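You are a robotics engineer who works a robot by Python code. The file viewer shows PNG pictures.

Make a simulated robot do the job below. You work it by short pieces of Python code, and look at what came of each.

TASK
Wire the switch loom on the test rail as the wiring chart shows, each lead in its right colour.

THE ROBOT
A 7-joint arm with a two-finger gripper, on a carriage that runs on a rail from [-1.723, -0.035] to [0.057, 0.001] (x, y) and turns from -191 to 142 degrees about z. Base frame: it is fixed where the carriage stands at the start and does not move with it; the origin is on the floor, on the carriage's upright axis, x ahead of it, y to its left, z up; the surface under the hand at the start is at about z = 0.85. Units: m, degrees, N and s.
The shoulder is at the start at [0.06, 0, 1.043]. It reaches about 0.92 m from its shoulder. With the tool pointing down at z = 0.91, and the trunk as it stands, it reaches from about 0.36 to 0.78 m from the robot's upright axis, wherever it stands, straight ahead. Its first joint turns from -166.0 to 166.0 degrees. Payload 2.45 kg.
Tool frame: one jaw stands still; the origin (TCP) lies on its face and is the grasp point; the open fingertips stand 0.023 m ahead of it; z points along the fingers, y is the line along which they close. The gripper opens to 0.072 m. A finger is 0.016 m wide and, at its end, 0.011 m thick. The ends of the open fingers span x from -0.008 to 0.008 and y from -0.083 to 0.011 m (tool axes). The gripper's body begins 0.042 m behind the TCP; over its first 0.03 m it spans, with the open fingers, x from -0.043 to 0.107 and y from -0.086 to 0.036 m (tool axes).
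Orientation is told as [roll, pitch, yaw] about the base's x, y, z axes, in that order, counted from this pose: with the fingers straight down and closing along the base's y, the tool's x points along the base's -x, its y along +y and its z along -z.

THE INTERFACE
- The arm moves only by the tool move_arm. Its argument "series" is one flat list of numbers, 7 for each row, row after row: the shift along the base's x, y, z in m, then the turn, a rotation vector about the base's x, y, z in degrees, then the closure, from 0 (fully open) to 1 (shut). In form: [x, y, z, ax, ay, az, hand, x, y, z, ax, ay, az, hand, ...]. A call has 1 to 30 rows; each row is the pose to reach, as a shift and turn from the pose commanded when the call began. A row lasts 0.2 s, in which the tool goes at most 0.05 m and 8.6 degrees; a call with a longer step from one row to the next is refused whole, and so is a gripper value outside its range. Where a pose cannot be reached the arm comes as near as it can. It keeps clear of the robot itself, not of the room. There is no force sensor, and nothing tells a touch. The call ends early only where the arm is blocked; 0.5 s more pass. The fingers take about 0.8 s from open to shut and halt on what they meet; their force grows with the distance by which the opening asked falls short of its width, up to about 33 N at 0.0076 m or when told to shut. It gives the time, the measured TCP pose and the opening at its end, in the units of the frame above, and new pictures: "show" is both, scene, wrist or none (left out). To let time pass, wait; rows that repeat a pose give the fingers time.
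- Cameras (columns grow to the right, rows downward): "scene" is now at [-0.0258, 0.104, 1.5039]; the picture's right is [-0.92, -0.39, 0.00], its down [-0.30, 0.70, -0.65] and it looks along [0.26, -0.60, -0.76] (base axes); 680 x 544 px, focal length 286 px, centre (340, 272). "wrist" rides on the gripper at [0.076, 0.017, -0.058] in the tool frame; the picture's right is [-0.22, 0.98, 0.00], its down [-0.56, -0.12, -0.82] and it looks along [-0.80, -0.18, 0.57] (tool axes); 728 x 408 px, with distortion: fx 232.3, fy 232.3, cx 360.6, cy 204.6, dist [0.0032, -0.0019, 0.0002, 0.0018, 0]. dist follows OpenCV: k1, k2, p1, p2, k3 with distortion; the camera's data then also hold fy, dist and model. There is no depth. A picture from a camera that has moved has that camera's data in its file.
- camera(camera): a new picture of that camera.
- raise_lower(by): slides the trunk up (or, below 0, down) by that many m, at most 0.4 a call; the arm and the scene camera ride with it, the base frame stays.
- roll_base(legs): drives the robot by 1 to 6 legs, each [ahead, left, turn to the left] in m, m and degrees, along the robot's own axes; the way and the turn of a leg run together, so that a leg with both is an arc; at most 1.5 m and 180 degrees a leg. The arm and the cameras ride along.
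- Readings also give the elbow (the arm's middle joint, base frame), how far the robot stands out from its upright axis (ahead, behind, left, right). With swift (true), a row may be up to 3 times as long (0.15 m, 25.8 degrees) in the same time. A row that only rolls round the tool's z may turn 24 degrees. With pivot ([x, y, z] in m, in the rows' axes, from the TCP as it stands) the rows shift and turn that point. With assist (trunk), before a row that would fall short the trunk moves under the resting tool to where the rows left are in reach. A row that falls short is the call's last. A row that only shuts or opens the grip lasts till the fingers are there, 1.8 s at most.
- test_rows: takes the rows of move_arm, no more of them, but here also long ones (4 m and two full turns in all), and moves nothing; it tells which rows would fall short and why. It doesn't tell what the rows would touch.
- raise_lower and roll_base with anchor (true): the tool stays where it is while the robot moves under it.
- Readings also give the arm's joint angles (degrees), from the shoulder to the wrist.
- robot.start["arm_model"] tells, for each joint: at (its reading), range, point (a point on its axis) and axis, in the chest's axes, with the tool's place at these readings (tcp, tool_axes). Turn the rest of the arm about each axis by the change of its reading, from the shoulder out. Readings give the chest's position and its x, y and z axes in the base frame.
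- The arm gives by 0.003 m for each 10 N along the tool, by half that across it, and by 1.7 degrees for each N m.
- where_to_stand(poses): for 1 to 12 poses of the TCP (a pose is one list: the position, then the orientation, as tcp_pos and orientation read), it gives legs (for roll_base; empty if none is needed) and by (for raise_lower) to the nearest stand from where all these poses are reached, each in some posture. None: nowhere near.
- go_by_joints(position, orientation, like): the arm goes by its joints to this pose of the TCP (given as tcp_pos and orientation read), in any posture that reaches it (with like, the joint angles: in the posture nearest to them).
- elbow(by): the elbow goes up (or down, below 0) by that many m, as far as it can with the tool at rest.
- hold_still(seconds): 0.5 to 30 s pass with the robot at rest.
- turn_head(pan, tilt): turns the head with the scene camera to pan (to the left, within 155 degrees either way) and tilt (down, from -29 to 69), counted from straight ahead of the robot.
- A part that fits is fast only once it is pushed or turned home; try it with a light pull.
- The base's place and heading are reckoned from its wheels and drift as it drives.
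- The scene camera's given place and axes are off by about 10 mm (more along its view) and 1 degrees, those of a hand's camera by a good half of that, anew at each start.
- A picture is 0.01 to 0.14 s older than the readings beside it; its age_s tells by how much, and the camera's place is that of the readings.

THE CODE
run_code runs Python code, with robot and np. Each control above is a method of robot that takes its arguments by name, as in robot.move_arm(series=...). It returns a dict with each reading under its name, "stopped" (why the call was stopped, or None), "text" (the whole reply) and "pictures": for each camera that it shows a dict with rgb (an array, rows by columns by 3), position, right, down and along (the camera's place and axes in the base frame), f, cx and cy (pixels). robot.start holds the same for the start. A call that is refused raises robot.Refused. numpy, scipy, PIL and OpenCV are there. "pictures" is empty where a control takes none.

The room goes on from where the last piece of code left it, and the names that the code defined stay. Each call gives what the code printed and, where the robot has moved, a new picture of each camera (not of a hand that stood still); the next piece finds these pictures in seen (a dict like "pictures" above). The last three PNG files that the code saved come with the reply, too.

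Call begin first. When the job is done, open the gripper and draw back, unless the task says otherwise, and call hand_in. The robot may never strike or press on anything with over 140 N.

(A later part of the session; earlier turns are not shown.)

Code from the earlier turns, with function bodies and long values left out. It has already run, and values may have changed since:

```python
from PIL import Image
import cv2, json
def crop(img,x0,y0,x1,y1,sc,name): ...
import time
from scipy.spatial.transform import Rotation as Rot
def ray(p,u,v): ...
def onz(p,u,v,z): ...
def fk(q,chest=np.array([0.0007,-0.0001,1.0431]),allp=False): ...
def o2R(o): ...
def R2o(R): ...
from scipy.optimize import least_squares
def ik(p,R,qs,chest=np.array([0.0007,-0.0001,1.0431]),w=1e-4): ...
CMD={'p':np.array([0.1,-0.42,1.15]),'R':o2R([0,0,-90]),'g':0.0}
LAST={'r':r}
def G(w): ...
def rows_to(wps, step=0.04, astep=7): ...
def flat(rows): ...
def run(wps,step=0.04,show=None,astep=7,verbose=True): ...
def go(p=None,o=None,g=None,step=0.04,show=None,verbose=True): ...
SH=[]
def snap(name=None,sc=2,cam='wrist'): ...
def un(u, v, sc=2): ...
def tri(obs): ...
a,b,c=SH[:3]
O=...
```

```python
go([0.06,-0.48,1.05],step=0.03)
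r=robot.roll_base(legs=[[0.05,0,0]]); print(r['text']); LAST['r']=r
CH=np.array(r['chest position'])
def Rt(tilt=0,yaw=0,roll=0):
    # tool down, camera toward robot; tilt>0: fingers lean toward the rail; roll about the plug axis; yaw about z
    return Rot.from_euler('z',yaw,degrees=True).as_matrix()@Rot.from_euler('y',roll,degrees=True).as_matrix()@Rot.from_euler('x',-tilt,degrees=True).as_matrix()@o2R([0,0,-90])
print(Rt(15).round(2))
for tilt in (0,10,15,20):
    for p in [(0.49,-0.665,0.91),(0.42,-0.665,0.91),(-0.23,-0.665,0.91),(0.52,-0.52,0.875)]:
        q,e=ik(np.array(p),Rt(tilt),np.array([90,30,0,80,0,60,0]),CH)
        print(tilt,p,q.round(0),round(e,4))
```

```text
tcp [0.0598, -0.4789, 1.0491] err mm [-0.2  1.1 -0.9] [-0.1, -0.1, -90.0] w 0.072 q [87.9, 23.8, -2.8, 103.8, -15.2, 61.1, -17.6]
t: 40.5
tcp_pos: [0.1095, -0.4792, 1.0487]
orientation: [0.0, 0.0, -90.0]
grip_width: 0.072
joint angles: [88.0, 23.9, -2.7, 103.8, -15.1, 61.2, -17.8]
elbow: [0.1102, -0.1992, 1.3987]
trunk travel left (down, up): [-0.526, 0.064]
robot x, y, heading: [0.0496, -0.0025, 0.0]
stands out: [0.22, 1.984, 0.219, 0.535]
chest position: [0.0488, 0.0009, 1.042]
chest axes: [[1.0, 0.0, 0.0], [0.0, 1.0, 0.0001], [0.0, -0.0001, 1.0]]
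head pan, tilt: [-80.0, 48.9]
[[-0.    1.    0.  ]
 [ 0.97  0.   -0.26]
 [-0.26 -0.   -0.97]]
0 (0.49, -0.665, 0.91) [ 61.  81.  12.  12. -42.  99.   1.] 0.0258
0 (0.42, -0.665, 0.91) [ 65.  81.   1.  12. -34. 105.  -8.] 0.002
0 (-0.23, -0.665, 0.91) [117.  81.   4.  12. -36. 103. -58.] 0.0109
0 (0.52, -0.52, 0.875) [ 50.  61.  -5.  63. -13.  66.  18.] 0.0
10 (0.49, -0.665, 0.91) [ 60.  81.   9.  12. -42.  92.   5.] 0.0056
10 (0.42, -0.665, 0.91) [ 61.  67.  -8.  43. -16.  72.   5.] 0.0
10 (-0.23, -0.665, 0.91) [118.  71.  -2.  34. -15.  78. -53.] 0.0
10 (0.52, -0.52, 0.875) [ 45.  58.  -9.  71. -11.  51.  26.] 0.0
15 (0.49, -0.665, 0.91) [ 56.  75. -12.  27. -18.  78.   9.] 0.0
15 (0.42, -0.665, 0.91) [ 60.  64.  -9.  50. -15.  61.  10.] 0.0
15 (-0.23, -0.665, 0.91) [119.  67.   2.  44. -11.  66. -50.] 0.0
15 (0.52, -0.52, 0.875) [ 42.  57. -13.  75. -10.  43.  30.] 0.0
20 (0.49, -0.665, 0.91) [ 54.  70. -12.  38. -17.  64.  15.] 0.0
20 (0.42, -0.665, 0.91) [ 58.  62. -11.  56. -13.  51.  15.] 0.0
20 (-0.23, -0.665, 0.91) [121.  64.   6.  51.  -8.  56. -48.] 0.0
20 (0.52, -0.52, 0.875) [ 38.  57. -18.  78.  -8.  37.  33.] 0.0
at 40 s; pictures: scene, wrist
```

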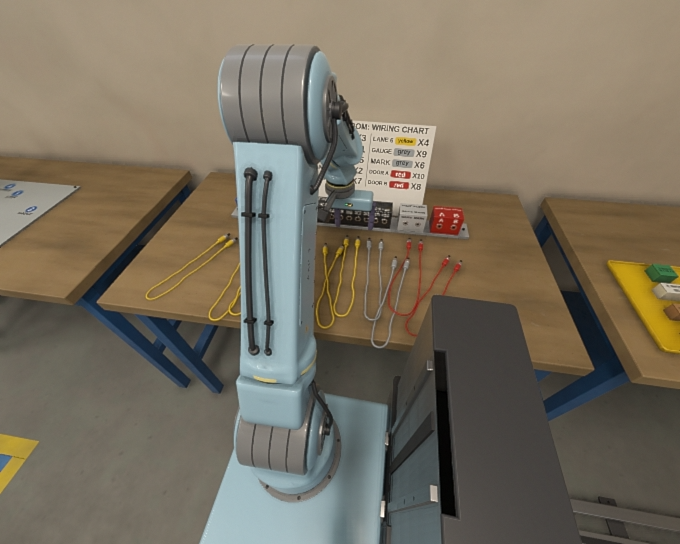

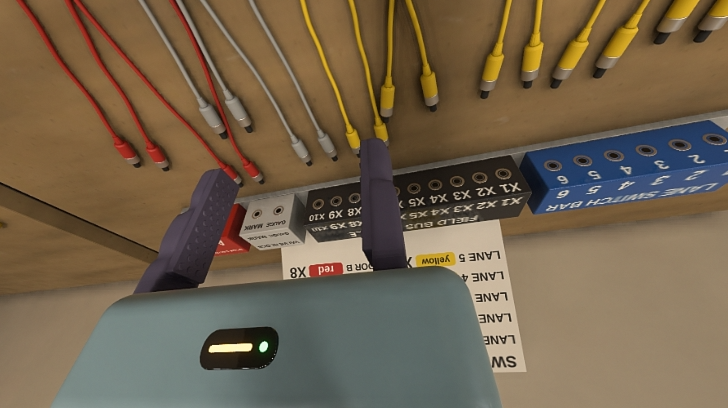

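```python
CMD['p']=np.array([0.109,-0.479,1.0495])
SH.clear()
def goslow(p,R=None,g=None,step=0.025,verbose=False,fin=0.012):
    # fast part, then the last stretch slowly
    p=np.array(p,float);R=CMD['R'] if R is None else R; g=CMD['g'] if g is None else g
    d=p-CMD['p'];L=np.linalg.norm(d);w=[]
    if L>0.04:
        w.append((p-d/L*0.025,R,g,step)); w.append((p-d/L*0.008,R,g,0.009)); w.append((p,R,g,0.004))
    else: w.append((p,R,g,0.005))
    return run(w,verbose=verbose,astep=5)
views=[((0.11,-0.56,0.97),Rt(10)),((0.0,-0.60,0.94),Rt(20)),((-0.10,-0.60,0.94),Rt(20)),((-0.20,-0.60,0.94),Rt(20)),((-0.17,-0.57,0.97),Rt(0,-15)),((-0.10,-0.57,0.97),Rt(10,20)),((0.0,-0.57,0.97),Rt(10,0,20)),((0.1,-0.57,0.97),Rt(10,0,-20)),((0.10,-0.60,0.94),Rt(20)),((0.20,-0.60,0.94),Rt(20)),((0.20,-0.57,0.97),Rt(-5,-20)),((0.25,-0.57,0.97),Rt(30,20)),((0.30,-0.60,0.94),Rt(20)),((0.40,-0.60,0.94),Rt(20)),((0.47,-0.60,0.94),Rt(20)),((0.40,-0.55,0.98),Rt(5,15))]
for i,(p,R) in enumerate(views):
    r=goslow(p,R,G(0.022),verbose=True)
    if r['stopped']:break
    snap({2:'a.png',9:'b.png',14:'c.png'}.get(i))
```

```text
tcp [0.111, -0.5611, 0.9696] err mm [ 1.  -1.1 -0.4] [0.1, -10.2, -89.9] w 0.0215 q [88.3, 36.3, -2.5, 98.1, -7.9, 41.2, -13.1]
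tcp [0.0003, -0.5998, 0.9408] err mm [0.3 0.2 0.8] [-0.1, -20.0, -89.7] w 0.0215 q [103.4, 41.8, 3.1, 94.9, -2.3, 27.5, -22.7]
tcp [-0.1, -0.6003, 0.9396] err mm [ 0.  -0.3 -0.4] [-0.1, -20.0, -89.7] w 0.0215 q [115.4, 45.3, 6.8, 87.7, -3.5, 33.2, -34.1]
tcp [-0.1991, -0.5993, 0.9406] err mm [0.9 0.7 0.6] [-0.1, -20.0, -89.7] w 0.0215 q [125.4, 50.7, 10.2, 76.0, -7.5, 42.2, -43.7]
tcp [-0.1701, -0.5713, 0.9702] err mm [-0.1 -1.3  0.2] [0.1, -0.1, -104.8] w 0.0215 q [114.6, 49.6, -2.9, 69.7, -17.1, 71.3, -32.7]
tcp [-0.0997, -0.5701, 0.9707] err mm [ 0.3 -0.1  0.7] [-0.2, -10.0, -69.8] w 0.0215 q [118.3, 42.9, 10.0, 84.8, -14.1, 52.4, -55.2]
tcp [0.0009, -0.5689, 0.9702] err mm [0.9 1.1 0.2] [-20.3, -9.5, -86.4] w 0.0215 q [84.3, 39.3, -16.1, 96.2, -25.3, 39.5, -6.1]
tcp [0.1015, -0.57, 0.9694] err mm [ 1.5  0.  -0.6] [20.2, -9.2, -93.6] w 0.0215 q [107.8, 39.7, 15.8, 95.1, 4.8, 45.8, -28.5]
tcp [0.0995, -0.5999, 0.939] err mm [-0.5  0.1 -1. ] [0.2, -20.0, -89.9] w 0.0215 q [90.0, 40.6, -1.7, 97.4, -2.0, 25.5, -11.5]
tcp [0.2002, -0.5972, 0.938] err mm [ 0.2  2.8 -2. ] [0.2, -20.2, -90.0] w 0.0215 q [75.4, 41.6, -7.6, 95.8, -1.9, 26.6, -1.2]
tcp [0.1995, -0.5696, 0.9686] err mm [-0.5  0.4 -1.4] [0.1, 5.0, -110.2] w 0.0215 q [75.7, 43.9, -10.1, 82.7, -8.1, 69.1, 1.8]
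tcp [0.2496, -0.5705, 0.971] err mm [-0.4 -0.5  1. ] [-0.2, -29.9, -69.6] w 0.0215 q [81.1, 34.9, 5.3, 105.9, 1.0, 11.1, -14.1]
tcp [0.301, -0.5989, 0.9391] err mm [ 1.   1.1 -0.9] [0.1, -20.1, -90.1] w 0.0215 q [60.7, 45.2, -15.4, 89.7, 0.9, 31.8, 4.6]
tcp [0.3999, -0.5988, 0.939] err mm [-0.1  1.2 -1. ] [0.1, -20.1, -90.1] w 0.0215 q [50.8, 50.6, -19.3, 78.9, -1.0, 40.1, 11.7]
tcp [0.4701, -0.6006, 0.9394] err mm [ 0.1 -0.6 -0.6] [0.1, -20.1, -90.1] w 0.0215 q [45.7, 56.1, -21.4, 67.3, -3.1, 48.7, 15.5]
tcp [0.4007, -0.5504, 0.9809] err mm [ 0.7 -0.4  0.9] [-0.1, -5.2, -75.2] w 0.0215 q [54.9, 45.5, -12.2, 77.6, -7.3, 62.0, -10.1]
at 75 s; pictures: scene, wrist, a.png, b.png, c.png
```

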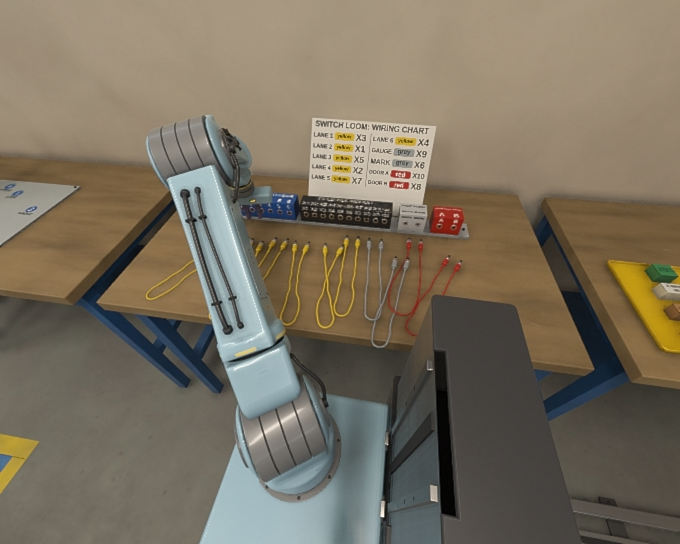

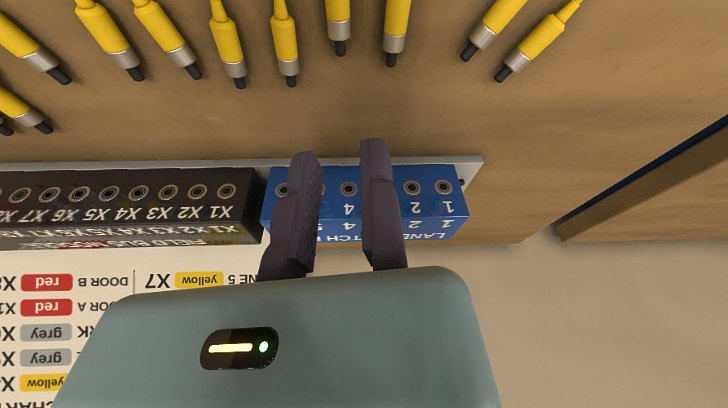

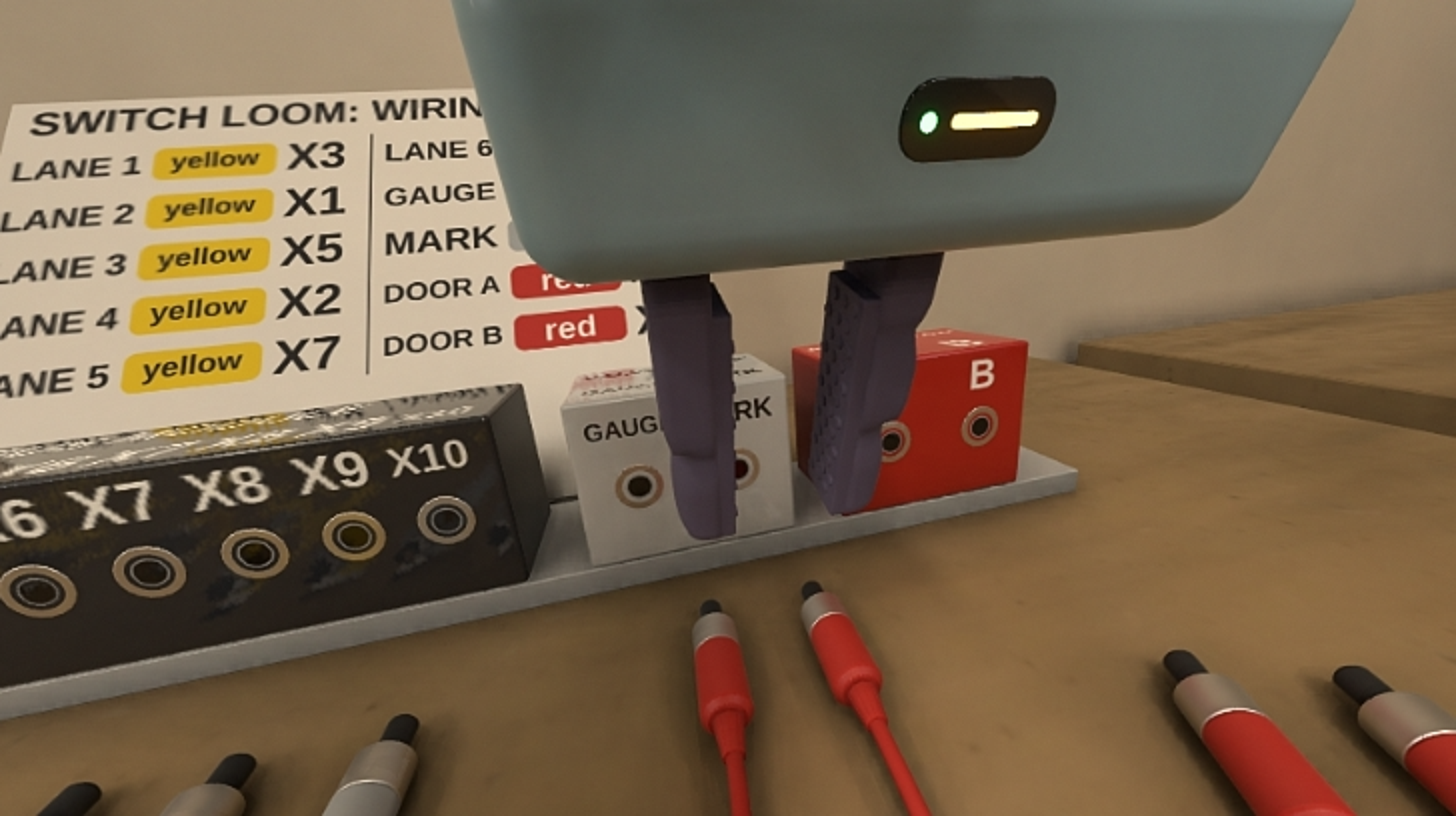

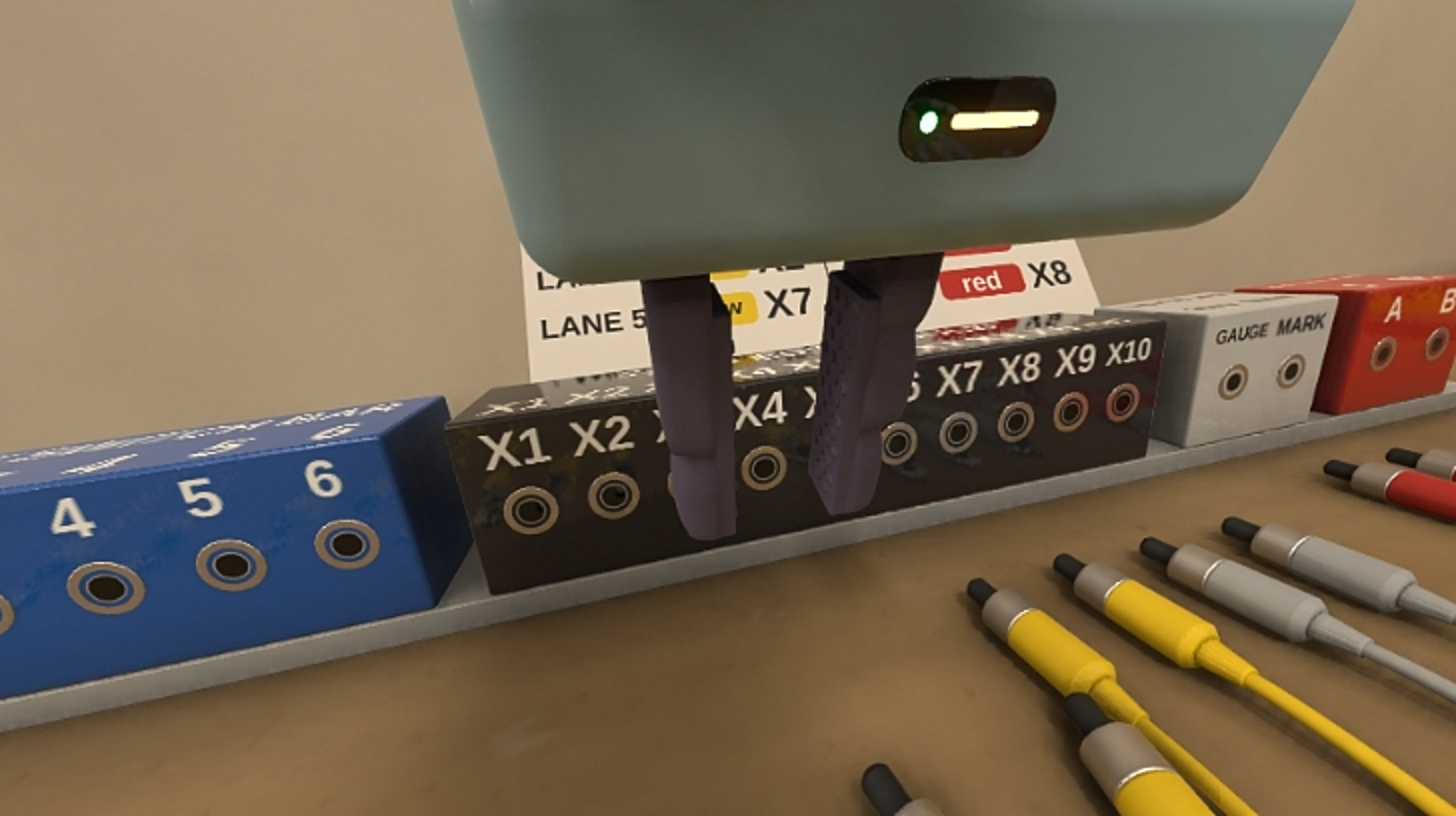

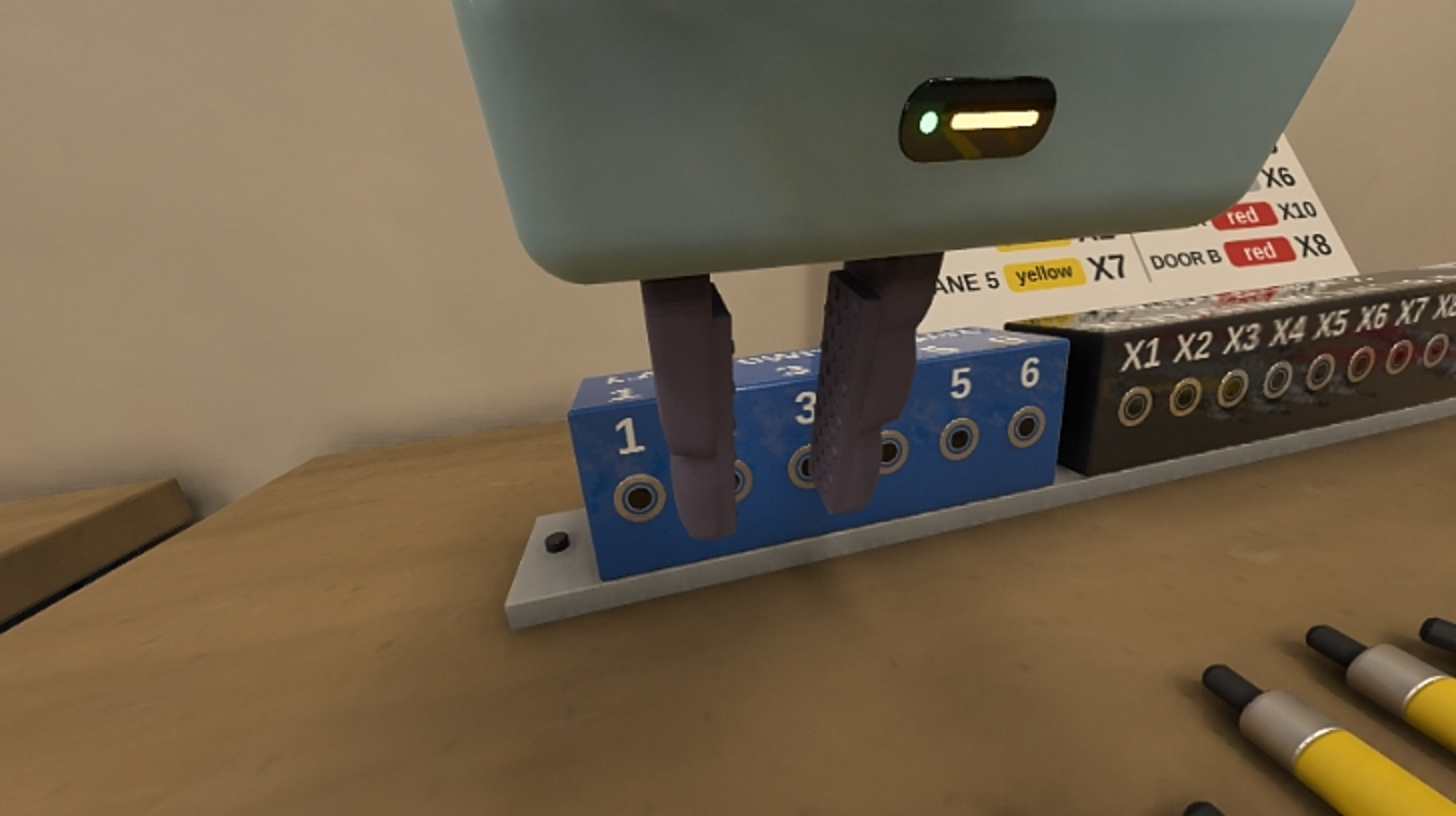

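```python
from scipy import ndimage as ndi
from scipy.optimize import minimize
K=np.array([[232.3,0,360.6],[0,232.3,204.6],[0,0,1]]);DI=np.array([0.0032,-0.0019,0.0002,0.0018,0])
def camR(p): return np.array([p['right'],p['down'],p['along']]).T
def orth(M):
    U,_,V=np.linalg.svd(M);return U@V
# nominal mount
Rc0=orth(np.mean([p['R'].T@camR(p) for p in SH],0)); tc0=np.mean([p['R'].T@(p['position']-p['tcp']) for p in SH],0)
print(Rc0.round(4),tc0.round(4))
print(np.array([p['R'].T@(p['position']-p['tcp']) for p in SH]).std(0))
def projc(Xc,K=None):
    K=KK[0] if K is None else K
    x=Xc[...,0]/Xc[...,2];y=Xc[...,1]/Xc[...,2];r2=x*x+y*y
    k=1+DI[0]*r2+DI[1]*r2*r2
    xd=x*k+2*DI[2]*x*y+DI[3]*(r2+2*x*x); yd=y*k+DI[2]*(r2+2*y*y)+2*DI[3]*x*y
    return np.stack([K[0,0]*xd+K[0,2],K[1,1]*yd+K[1,2]],-1)
KK=[K.copy()]
def proj(C,X): # C=(R,t) camera pose
    return projc((np.asarray(X)-C[1])@C[0])
def rayC(C,uv):
    xy=cv2.undistortPoints(np.array(uv,float).reshape(-1,1,2),KK[0],DI)[:,0]
    d=np.c_[xy,np.ones(len(xy))]@C[0].T
    return d/np.linalg.norm(d,axis=1)[:,None]
HE=[Rc0.copy(),tc0.copy()]
def Cof(p): return (p['R']@HE[0],p['tcp']+p['R']@HE[1])
names=['L%d'%i for i in range(1,7)]+['X%d'%i for i in range(1,11)]+['GA','MA','DA','DB']
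# first guess
for k,i,pts in [(0,14,[(639,497),(959,438),(1026,426),(1135,406)]),(0,9,[(346,544),(531,510),(1123,402),(1234,382)]),(0,2,[(446,519),(639,486),(890,441),(980,426)])]:
    C=Cof(SH[i])
    for u,v in pts:
        d=rayC(C,[un(u,v)])[0]; print(i,(C[1]+d*(-0.682-C[1][1])/d[1]).round(4))
def rect(p,C,x0,x1,z0,z1,y,res=0.00025):
    xs=np.arange(x0,x1,-res if x1<x0 else res);zs=np.arange(z0,z1,-res if z1<z0 else res)
    X=np.stack(np.broadcast_arrays(xs[None,:],y,zs[:,None]),-1)
    uv=proj(C,X).astype(np.float32)
    return cv2.remap(p['rgb'],uv[...,0],uv[...,1],cv2.INTER_CUBIC)
Image.fromarray(np.vstack([rect(p,Cof(p),0.54,-0.28,0.925,0.865,-0.682,0.0005) for p in SH[:9]])).save('a.png')
Image.fromarray(np.vstack([rect(p,Cof(p),0.54,-0.28,0.925,0.865,-0.682,0.0005) for p in SH[9:]])).save('b.png')
```

```text
[[-2.175e-01 -5.599e-01 -7.995e-01]
 [ 9.761e-01 -1.245e-01 -1.783e-01]
 [ 3.000e-04 -8.192e-01  5.735e-01]] [ 0.0753  0.0151 -0.0585]
[0.00101336 0.00092021 0.00078695]
14 [ 0.4932 -0.682   0.8882]
14 [ 0.3515 -0.682   0.8919]
14 [ 0.3168 -0.682   0.8927]
14 [ 0.2557 -0.682   0.8942]
9 [ 0.3279 -0.682   0.8855]
9 [ 0.2645 -0.682   0.8873]
9 [-0.01   -0.682   0.8944]
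9 [-0.0788 -0.682   0.896 ]
2 [-0.0073 -0.682   0.8911]
2 [-0.0771 -0.682   0.8926]
2 [-0.1844 -0.682   0.8959]
2 [-0.2283 -0.682   0.8967]
at 75 s; pictures: a.png, b.png
```

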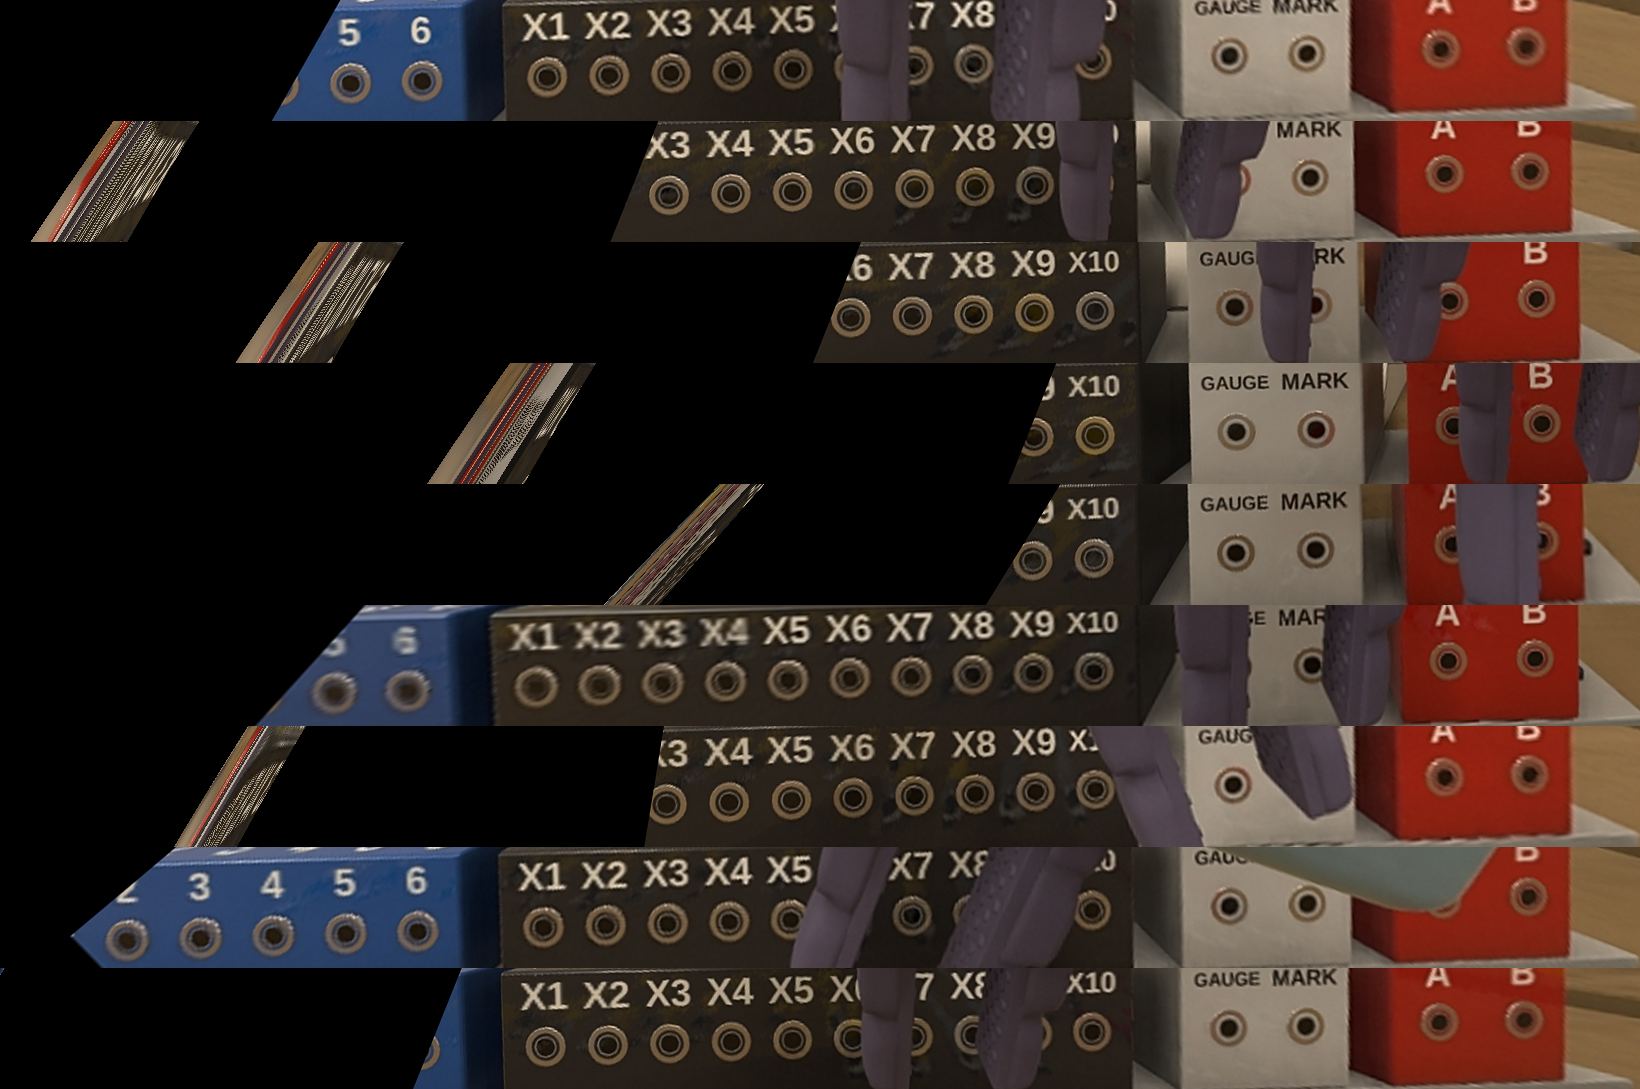

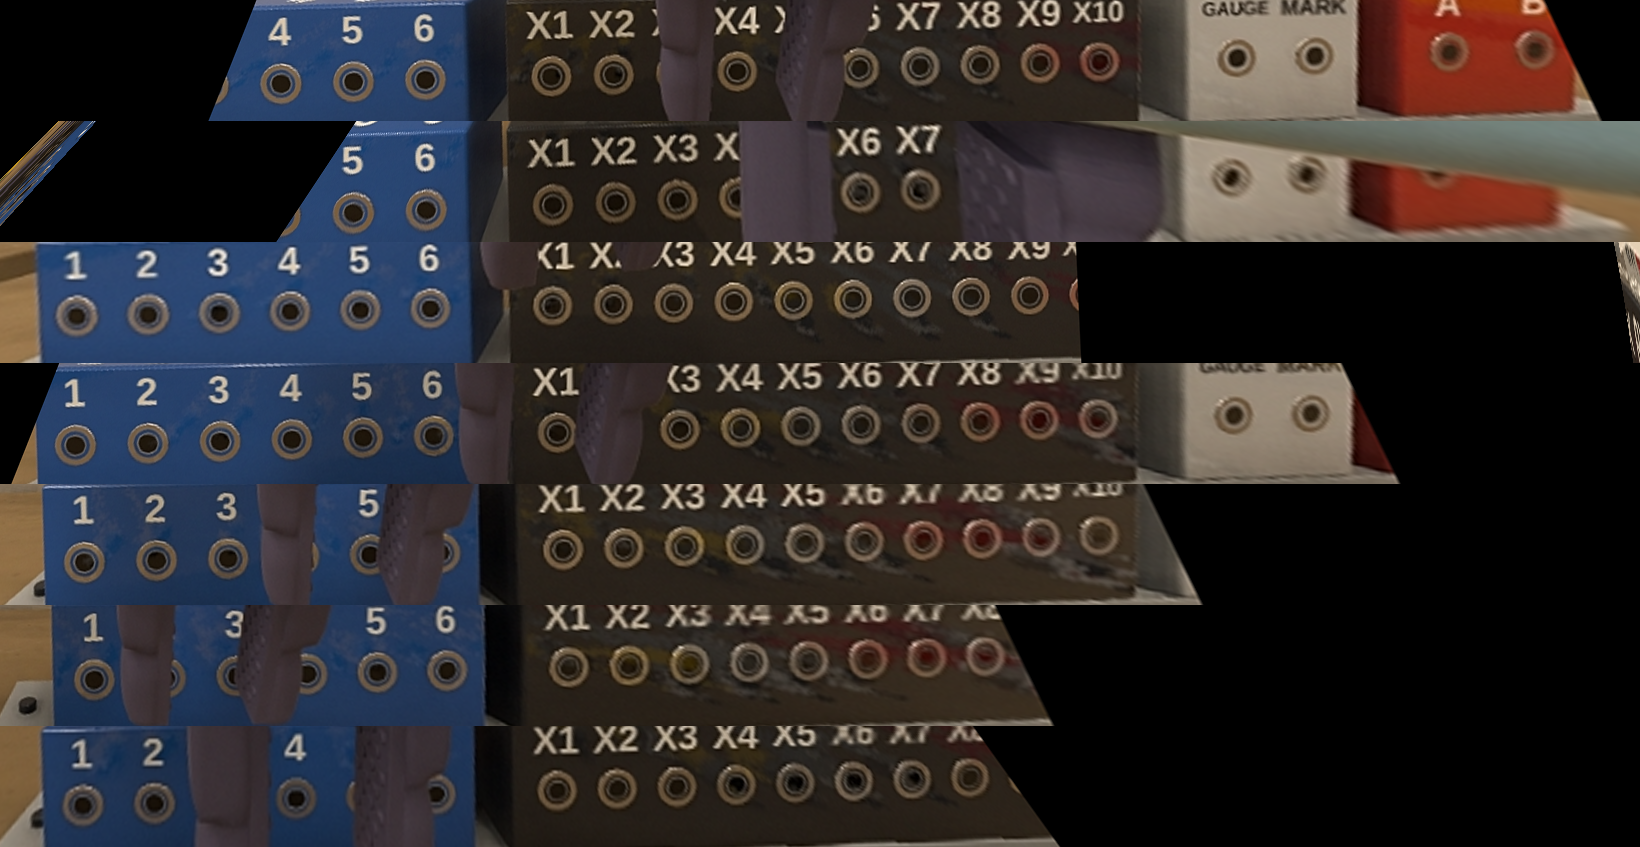

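```python
S={}
for i in range(6): S['L%d'%(i+1)]=np.array([0.499-0.035*i,-0.680,0.889])
for i in range(10): S['X%d'%(i+1)]=np.array([0.263-0.030*i,-0.682,0.891])
S['GA']=np.array([-0.077,-0.682,0.893]);S['MA']=np.array([-0.116,-0.682,0.893]);S['DA']=np.array([-0.184,-0.683,0.895]);S['DB']=np.array([-0.227,-0.683,0.895])
def handmask(w=0.022):
    m=np.zeros((408,728),np.uint8)
    polys=[[(440,0),(1370,0),(1250,215),(1190,240),(640,290),(560,290),(510,240)],[(636,275),(738,275),(742,540),(685,546),(660,480)]]
    s_=(w-0.022)/0.05
    mv=np.array([(820,265),(950,245),(920,400),(885,440),(875,512),(830,522),(803,470)],float); mo=np.array([(1042,245),(1195,225),(1120,380),(1082,410),(1055,476),(1012,484),(972,440)],float)
    polys.append(mv+(mo-mv)*s_)
    for P_ in polys: cv2.fillPoly(m,[np.array([un(u,v) for u,v in P_]).round().astype(np.int32)],1)
    return m
RES=0.00025
_ang=np.linspace(0,2*np.pi,48,endpoint=False);_rad=np.arange(0.003,0.0112,0.0003)
def ringscore(g,c):
    xs=c[0]+np.outer(_rad,np.cos(_ang))/RES; ys=c[1]+np.outer(_rad,np.sin(_ang))/RES
    sc=0
    for ch in g:
        v=ndi.map_coordinates(ch,[ys,xs],order=1); d=np.diff(v,axis=0)
        sc+=(d.mean(1)**2).sum()
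    return sc
def detect(p,C,X,search=0.008,mask=None):
    h=0.012+search
    if ((X-C[1])@C[0])[2]<0.03: return None
    Xc=(X-C[1])@C[0]
    if abs(Xc[0]/Xc[2])>1.6 or abs(Xc[1]/Xc[2])>0.9: return None
    im=rect(p,C,X[0]+h,X[0]-h,X[2]+h,X[2]-h,X[1],RES).astype(np.float32)
    g=[ndi.gaussian_filter(im[...,k],1.0) for k in (0,2)]
    c0=h/RES;best=(-1,None);st=3
    n=int(search/RES/st)
    for i in range(-n,n+1):
        for j in range(-n,n+1):
            c=(c0+i*st,c0+j*st);v=ringscore(g,c)
            if v>best[0]:best=(v,c)
    r_=minimize(lambda c:-ringscore(g,c),best[1],method='Nelder-Mead',options=dict(xatol=0.05,fatol=1e-2,initial_simplex=np.array(best[1])+np.array([[0,0],[1.5,0],[0,1.5]])))
    c=r_.x; Y=np.array([X[0]+h-c[0]*RES,X[1],X[2]+h-c[1]*RES])
    ring=Y+0.010*np.c_[np.cos(_ang),0*_ang,np.sin(_ang)]
    uv=proj(C,ring)
    if uv[:,0].min()<1 or uv[:,0].max()>726 or uv[:,1].min()<1 or uv[:,1].max()>406: return None
    if mask is not None and mask[uv[:,1].round().astype(int),uv[:,0].round().astype(int)].any(): return None
    # symmetry quality
    xs=c[0]+np.outer(_rad,np.cos(_ang))/RES; ys=c[1]+np.outer(_rad,np.sin(_ang))/RES
    tot=sum((np.diff(ndi.map_coordinates(ch,[ys,xs],order=1),axis=0)**2).mean(1).sum() for ch in g)
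    return proj(C,Y),-r_.fun/tot,Y
M22=handmask()
t0=time.time();OBS=[]
for i,p in enumerate(SH):
    C=Cof(p);o=[]
    for n in names:
        if np.linalg.norm(S[n]-C[1])>0.36: continue
        d=detect(p,C,S[n],0.009,M22)
        if d is not None and d[1]>0.45: OBS.append((i,n,d[0])); o.append('%s:%.2f'%(n,d[1]))
    print(i,o)
print(time.time()-t0)
```

```text
0 ['L5:0.73', 'L6:0.78', 'X1:0.81', 'X2:0.87', 'X3:0.84', 'X4:0.84', 'X5:0.88', 'GA:0.97', 'MA:0.95']
1 ['X3:0.84', 'X4:0.86', 'X5:0.85', 'X6:0.85', 'X7:0.93', 'X8:0.89', 'MA:0.95', 'DA:0.81', 'DB:0.83']
2 ['X7:0.88', 'X8:0.90', 'X9:0.91', 'X10:0.86', 'DB:0.87']
3 ['X10:0.87', 'GA:0.92', 'MA:0.90', 'DB:0.90']
4 ['X10:0.80', 'GA:0.95', 'MA:0.96']
5 ['X5:0.76', 'X6:0.81', 'X7:0.81', 'X8:0.77', 'X9:0.83', 'X10:0.82', 'DA:0.88', 'DB:0.82']
6 ['X4:0.91', 'X5:0.90', 'X6:0.91', 'X7:0.89', 'X8:0.89', 'X9:0.89', 'GA:0.97', 'DA:0.76', 'DB:0.82']
7 ['L5:0.74', 'L6:0.78', 'X1:0.79', 'X2:0.83', 'X3:0.85', 'X4:0.88', 'X7:0.85', 'GA:0.95']
8 ['X1:0.86', 'X2:0.86', 'X3:0.89', 'X4:0.92', 'X5:0.89', 'X10:0.88', 'GA:0.95', 'MA:0.95', 'DA:0.81']
9 ['L4:0.83', 'L5:0.87', 'L6:0.88', 'X1:0.91', 'X2:0.91', 'X7:0.89', 'X8:0.87', 'X9:0.88', 'X10:0.86', 'GA:0.93']
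10 ['L5:0.80', 'L6:0.83', 'X1:0.87', 'X2:0.89', 'X3:0.87', 'X7:0.78']
11 ['L1:0.77', 'L2:0.82', 'L3:0.81', 'L4:0.78', 'L5:0.86', 'L6:0.80', 'X2:0.89', 'X3:0.93', 'X4:0.85', 'X5:0.91', 'X6:0.87', 'X7:0.92', 'X8:0.85', 'X9:0.88']
12 ['L1:0.83', 'L2:0.82', 'L3:0.84', 'L4:0.88', 'L5:0.87', 'X3:0.91', 'X4:0.90', 'X5:0.87', 'X6:0.87', 'X7:0.85', 'X8:0.84', 'X9:0.83']
13 ['L1:0.86', 'L2:0.87', 'L3:0.90', 'X1:0.84', 'X2:0.83', 'X3:0.86', 'X4:0.86', 'X5:0.84', 'X6:0.79']
14 ['L5:0.85', 'L6:0.85', 'X1:0.86', 'X2:0.85', 'X3:0.80']
15 ['L1:0.81', 'L2:0.82', 'X1:0.86', 'X2:0.85', 'X3:0.79', 'X4:0.79', 'X5:0.81']
76.61181998252869
at 75 s; pictures: none, as the robot has not moved
```

```python
def toolpose(p):
    # mean of the tcp reading and the camera's own reading
    Rr=orth(camR(p))@Rc0.T; tr=p['position']-Rr@tcN
    return orth(p['R']+Rr),(p['tcp']+tr)/2
tcN=np.array([0.0755,0.0155,-0.058])
def BA(SHl,OBS,intr=False,sp=0.0007,sr=0.06):
    nv=len(SHl);TP=[toolpose(p) for p in SHl]
    oi=np.array([o[0] for o in OBS]);on=np.array([names.index(o[1]) for o in OBS]);ouv=np.array([o[2] for o in OBS])
    def unp(x):
        Rh=Rc0@Rot.from_rotvec(x[:3]).as_matrix();th=tc0+x[3:6]
        Kk=K.copy()
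        if intr: Kk[0,0]*=1+x[6];Kk[1,1]*=1+x[6];Kk[0,2]+=x[7]*232;Kk[1,2]+=x[8]*232
        X=x[9:69].reshape(20,3);d=x[69:].reshape(nv,6)
        return Rh,th,Kk,X,d
    def f(x):
        Rh,th,Kk,X,d=unp(x)
        Rs=Rot.from_rotvec(d[:,:3]).as_matrix()@np.array([t[0] for t in TP]);ts=np.array([t[1] for t in TP])+d[:,3:]
        Rcam=Rs@Rh;tcam=ts+Rs@th
        Xc=np.einsum('ni,nij->nj',X[on]-tcam[oi],Rcam[oi])
        e=(projc(Xc,Kk)-ouv)/0.15
        return np.r_[e.ravel(),(d[:,:3]/np.radians(sr)).ravel(),(d[:,3:]/sp).ravel(),x[:3]/0.02,x[3:6]/0.006,x[6:9]/0.02]
    x0=np.r_[np.zeros(9),np.array([S[n] for n in names]).ravel(),np.zeros(nv*6)]
    r_=least_squares(f,x0,loss='soft_l1',f_scale=2,x_scale=0.001)
    cov=np.linalg.inv(r_.jac.T@r_.jac)
    e=r_.fun[:2*len(OBS)]*0.15
    print('rms px',e.std().round(3),'max',abs(e).max().round(2),'cost',r_.cost,'he deg',np.degrees(r_.x[:3]).round(2),'t',(tc0+r_.x[3:6]).round(4),'sd',np.sqrt(np.diag(cov))[3:6].round(4),'intr',r_.x[6:9].round(4))
    return unp(r_.x)
res0=BA(SH,OBS); res1=BA(SH,OBS,True)
for n,a_,b_ in zip(names,res0[3],res1[3]): print(n,a_.round(4),b_.round(4))
print((res0[4][:,3:]*1e3).round(1),np.degrees(res0[4][:,:3]).round(2))
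print([((toolpose(p)[1]+d[3:]-p['cmd']['p'])*1e3).round(1).tolist() for p,d in zip(SH,res0[4])])
```

```text
rms px 0.025 max 0.09 cost 12.446471407925506 he deg [0.81 0.3  0.86] t [ 0.0757  0.0159 -0.0627] sd [0.0008 0.0009 0.001 ] intr [ 0.  0. -0.]
rms px 0.024 max 0.07 cost 11.984550062269623 he deg [0.92 0.28 0.87] t [ 0.0761  0.0152 -0.0626] sd [0.001  0.0017 0.0011] intr [ 0.0004 -0.0029 -0.0024]
L1 [ 0.4956 -0.6701  0.8941] [ 0.4953 -0.6699  0.8941]
L2 [ 0.4616 -0.6707  0.8941] [ 0.4613 -0.6706  0.894 ]
L3 [ 0.4276 -0.6715  0.8941] [ 0.4274 -0.6713  0.894 ]
L4 [ 0.3936 -0.6722  0.8941] [ 0.3934 -0.672   0.8941]
L5 [ 0.3596 -0.6728  0.8941] [ 0.3593 -0.6727  0.894 ]
L6 [ 0.3256 -0.6735  0.8941] [ 0.3253 -0.6734  0.894 ]
X1 [ 0.2655 -0.6747  0.8941] [ 0.2653 -0.6746  0.894 ]
X2 [ 0.2355 -0.6753  0.8941] [ 0.2353 -0.6752  0.8941]
X3 [ 0.2055 -0.6758  0.8942] [ 0.2053 -0.6757  0.8941]
X4 [ 0.1755 -0.6764  0.8942] [ 0.1753 -0.6764  0.8941]
X5 [ 0.1455 -0.677   0.8942] [ 0.1453 -0.677   0.8941]
X6 [ 0.1155 -0.6776  0.8943] [ 0.1152 -0.6775  0.8942]
X7 [ 0.0855 -0.6782  0.8943] [ 0.0852 -0.6781  0.8942]
X8 [ 0.0555 -0.6788  0.8943] [ 0.0552 -0.6787  0.8942]
X9 [ 0.0255 -0.6793  0.8943] [ 0.0252 -0.6793  0.8942]
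X10 [-0.0045 -0.6799  0.8944] [-0.0047 -0.6799  0.8942]
GA [-0.0745 -0.6813  0.8943] [-0.0747 -0.6813  0.8942]
MA [-0.1144 -0.682   0.8944] [-0.1147 -0.682   0.8943]
DA [-0.1843 -0.6835  0.8946] [-0.1846 -0.6835  0.8944]
DB [-0.2292 -0.6843  0.8946] [-0.2296 -0.6844  0.8945]
[[-0.4 -0.2  0.2]
 [-0.   0.7 -0.7]
 [-0.  -0.7  0.3]
 [ 0.2 -0.2  0.3]
 [-0.4  0.6 -0.4]
 [ 0.1  0.1  0. ]
 [ 0.2 -0.1  0.2]
 [-0.2  0.4 -0.2]
 [ 0.5  0.   0.8]
 [ 0.4 -0.8  0.1]
 [ 0.3 -0.3  0.4]
 [-0.3  0.3 -0.5]
 [-0.4 -0.1 -0.2]
 [-0.4 -0.1  0.2]
 [ 0.3  0.1  0. ]
 [ 0.1  0.3 -0.4]] [[-0.   -0.01  0.05]
 [ 0.01 -0.   -0.02]
 [-0.01 -0.02 -0.  ]
 [-0.    0.02  0.01]
 [ 0.01  0.01  0.01]
 [ 0.   -0.    0.  ]
 [-0.   -0.03 -0.04]
 [ 0.01  0.   -0.  ]
 [-0.01  0.01  0.02]
 [-0.   -0.01 -0.01]
 [-0.01  0.02  0.04]
 [ 0.01  0.01 -0.04]
 [ 0.    0.02  0.03]
 [-0.   -0.   -0.01]
 [ 0.   -0.   -0.01]
 [ 0.01 -0.04 -0.03]]
[[0.1, -0.8, -0.2], [0.4, 0.7, 0.2], [0.1, -0.5, 0.0], [0.9, -0.1, 0.9], [0.1, -0.6, 0.0], [-0.1, 0.1, 1.1], [0.5, 1.0, 0.2], [0.5, -0.3, 0.1], [-1.2, 0.4, 0.5], [0.3, 1.0, -0.6], [-0.3, 0.3, -0.7], [-0.3, 0.4, 0.2], [0.8, 0.9, -0.5], [-0.7, 0.9, -0.9], [0.3, -0.3, -0.7], [0.0, -0.6, 0.4]]
at 75 s; pictures: none, as the robot has not moved
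```

```python
HE[0],HE[1]=res0[0],res0[1]
Xs=res0[3]; pf=np.polyfit(Xs[:,0],Xs[:,1],1); RY=np.degrees(np.arctan(pf[0]));print(RY)
for n,X in zip(names,Xs): S[n]=X.copy()
UX=np.array([np.cos(np.radians(RY)),np.sin(np.radians(RY)),0]); NY=np.array([-UX[1],UX[0],0]); UZ=np.array([0,0,1.])
def Cof(p):
    if 'C' in p: return p['C']
    R,t=toolpose(p); return (R@HE[0],t+R@HE[1])
for p,d in zip(SH,res0[4]):
    R,t=toolpose(p);R=Rot.from_rotvec(d[:3]).as_matrix()@R;t=t+d[3:];p['C']=(R@HE[0],t+R@HE[1])
CAL=list(SH)
def top(p,x0,x1,y0,y1,z,res=0.0005):
    xs=np.arange(x0,x1,-res);ys=np.arange(y0,y1,res)
    X=np.stack(np.broadcast_arrays(xs[None,:],ys[:,None],z),-1)
    C=Cof(p);Xc=(X-C[1])@C[0];uv=projc(Xc).astype(np.float32)
    uv[(Xc[...,2]<0.02)|(abs(Xc[...,0])>1.8*Xc[...,2])|(abs(Xc[...,1])>1.2*Xc[...,2])]=-10
    return cv2.remap(p['rgb'],uv[...,0],uv[...,1],cv2.INTER_CUBIC)
TV=[]
for x in (0.42,0.25,0.08,-0.1):
    goslow((x,-0.47,1.04),Rt(-20),G(0.022),verbose=True); TV.append(snap())
Image.fromarray(np.vstack([top(p,0.62,-0.32,-0.70,-0.22,0.857,0.0007) for p in TV[:2]])).save('a.png')
Image.fromarray(np.vstack([top(p,0.62,-0.32,-0.70,-0.22,0.857,0.0007) for p in TV[2:]])).save('b.png')
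```

```text
1.1214424740380098
tcp [0.4215, -0.468, 1.0416] err mm [1.5 2.  1.6] [-0.2, 19.9, -90.0] w 0.0215 q [53.2, 43.7, -12.1, 71.3, -14.4, 101.6, -9.3]
tcp [0.2507, -0.4706, 1.0375] err mm [ 0.7 -0.6 -2.5] [-0.1, 19.9, -90.0] w 0.0215 q [65.0, 35.1, -15.6, 89.4, -14.6, 91.8, -21.8]
tcp [0.0798, -0.4694, 1.0404] err mm [-0.2  0.6  0.4] [-0.1, 19.9, -90.0] w 0.0215 q [80.7, 33.0, -18.3, 93.4, -19.1, 89.3, -37.4]
tcp [-0.1011, -0.4694, 1.0398] err mm [-1.1  0.6 -0.2] [-0.1, 19.9, -90.0] w 0.0215 q [98.1, 38.5, -21.7, 84.2, -23.3, 92.4, -56.7]
at 85 s; pictures: scene, wrist, a.png, b.png
```

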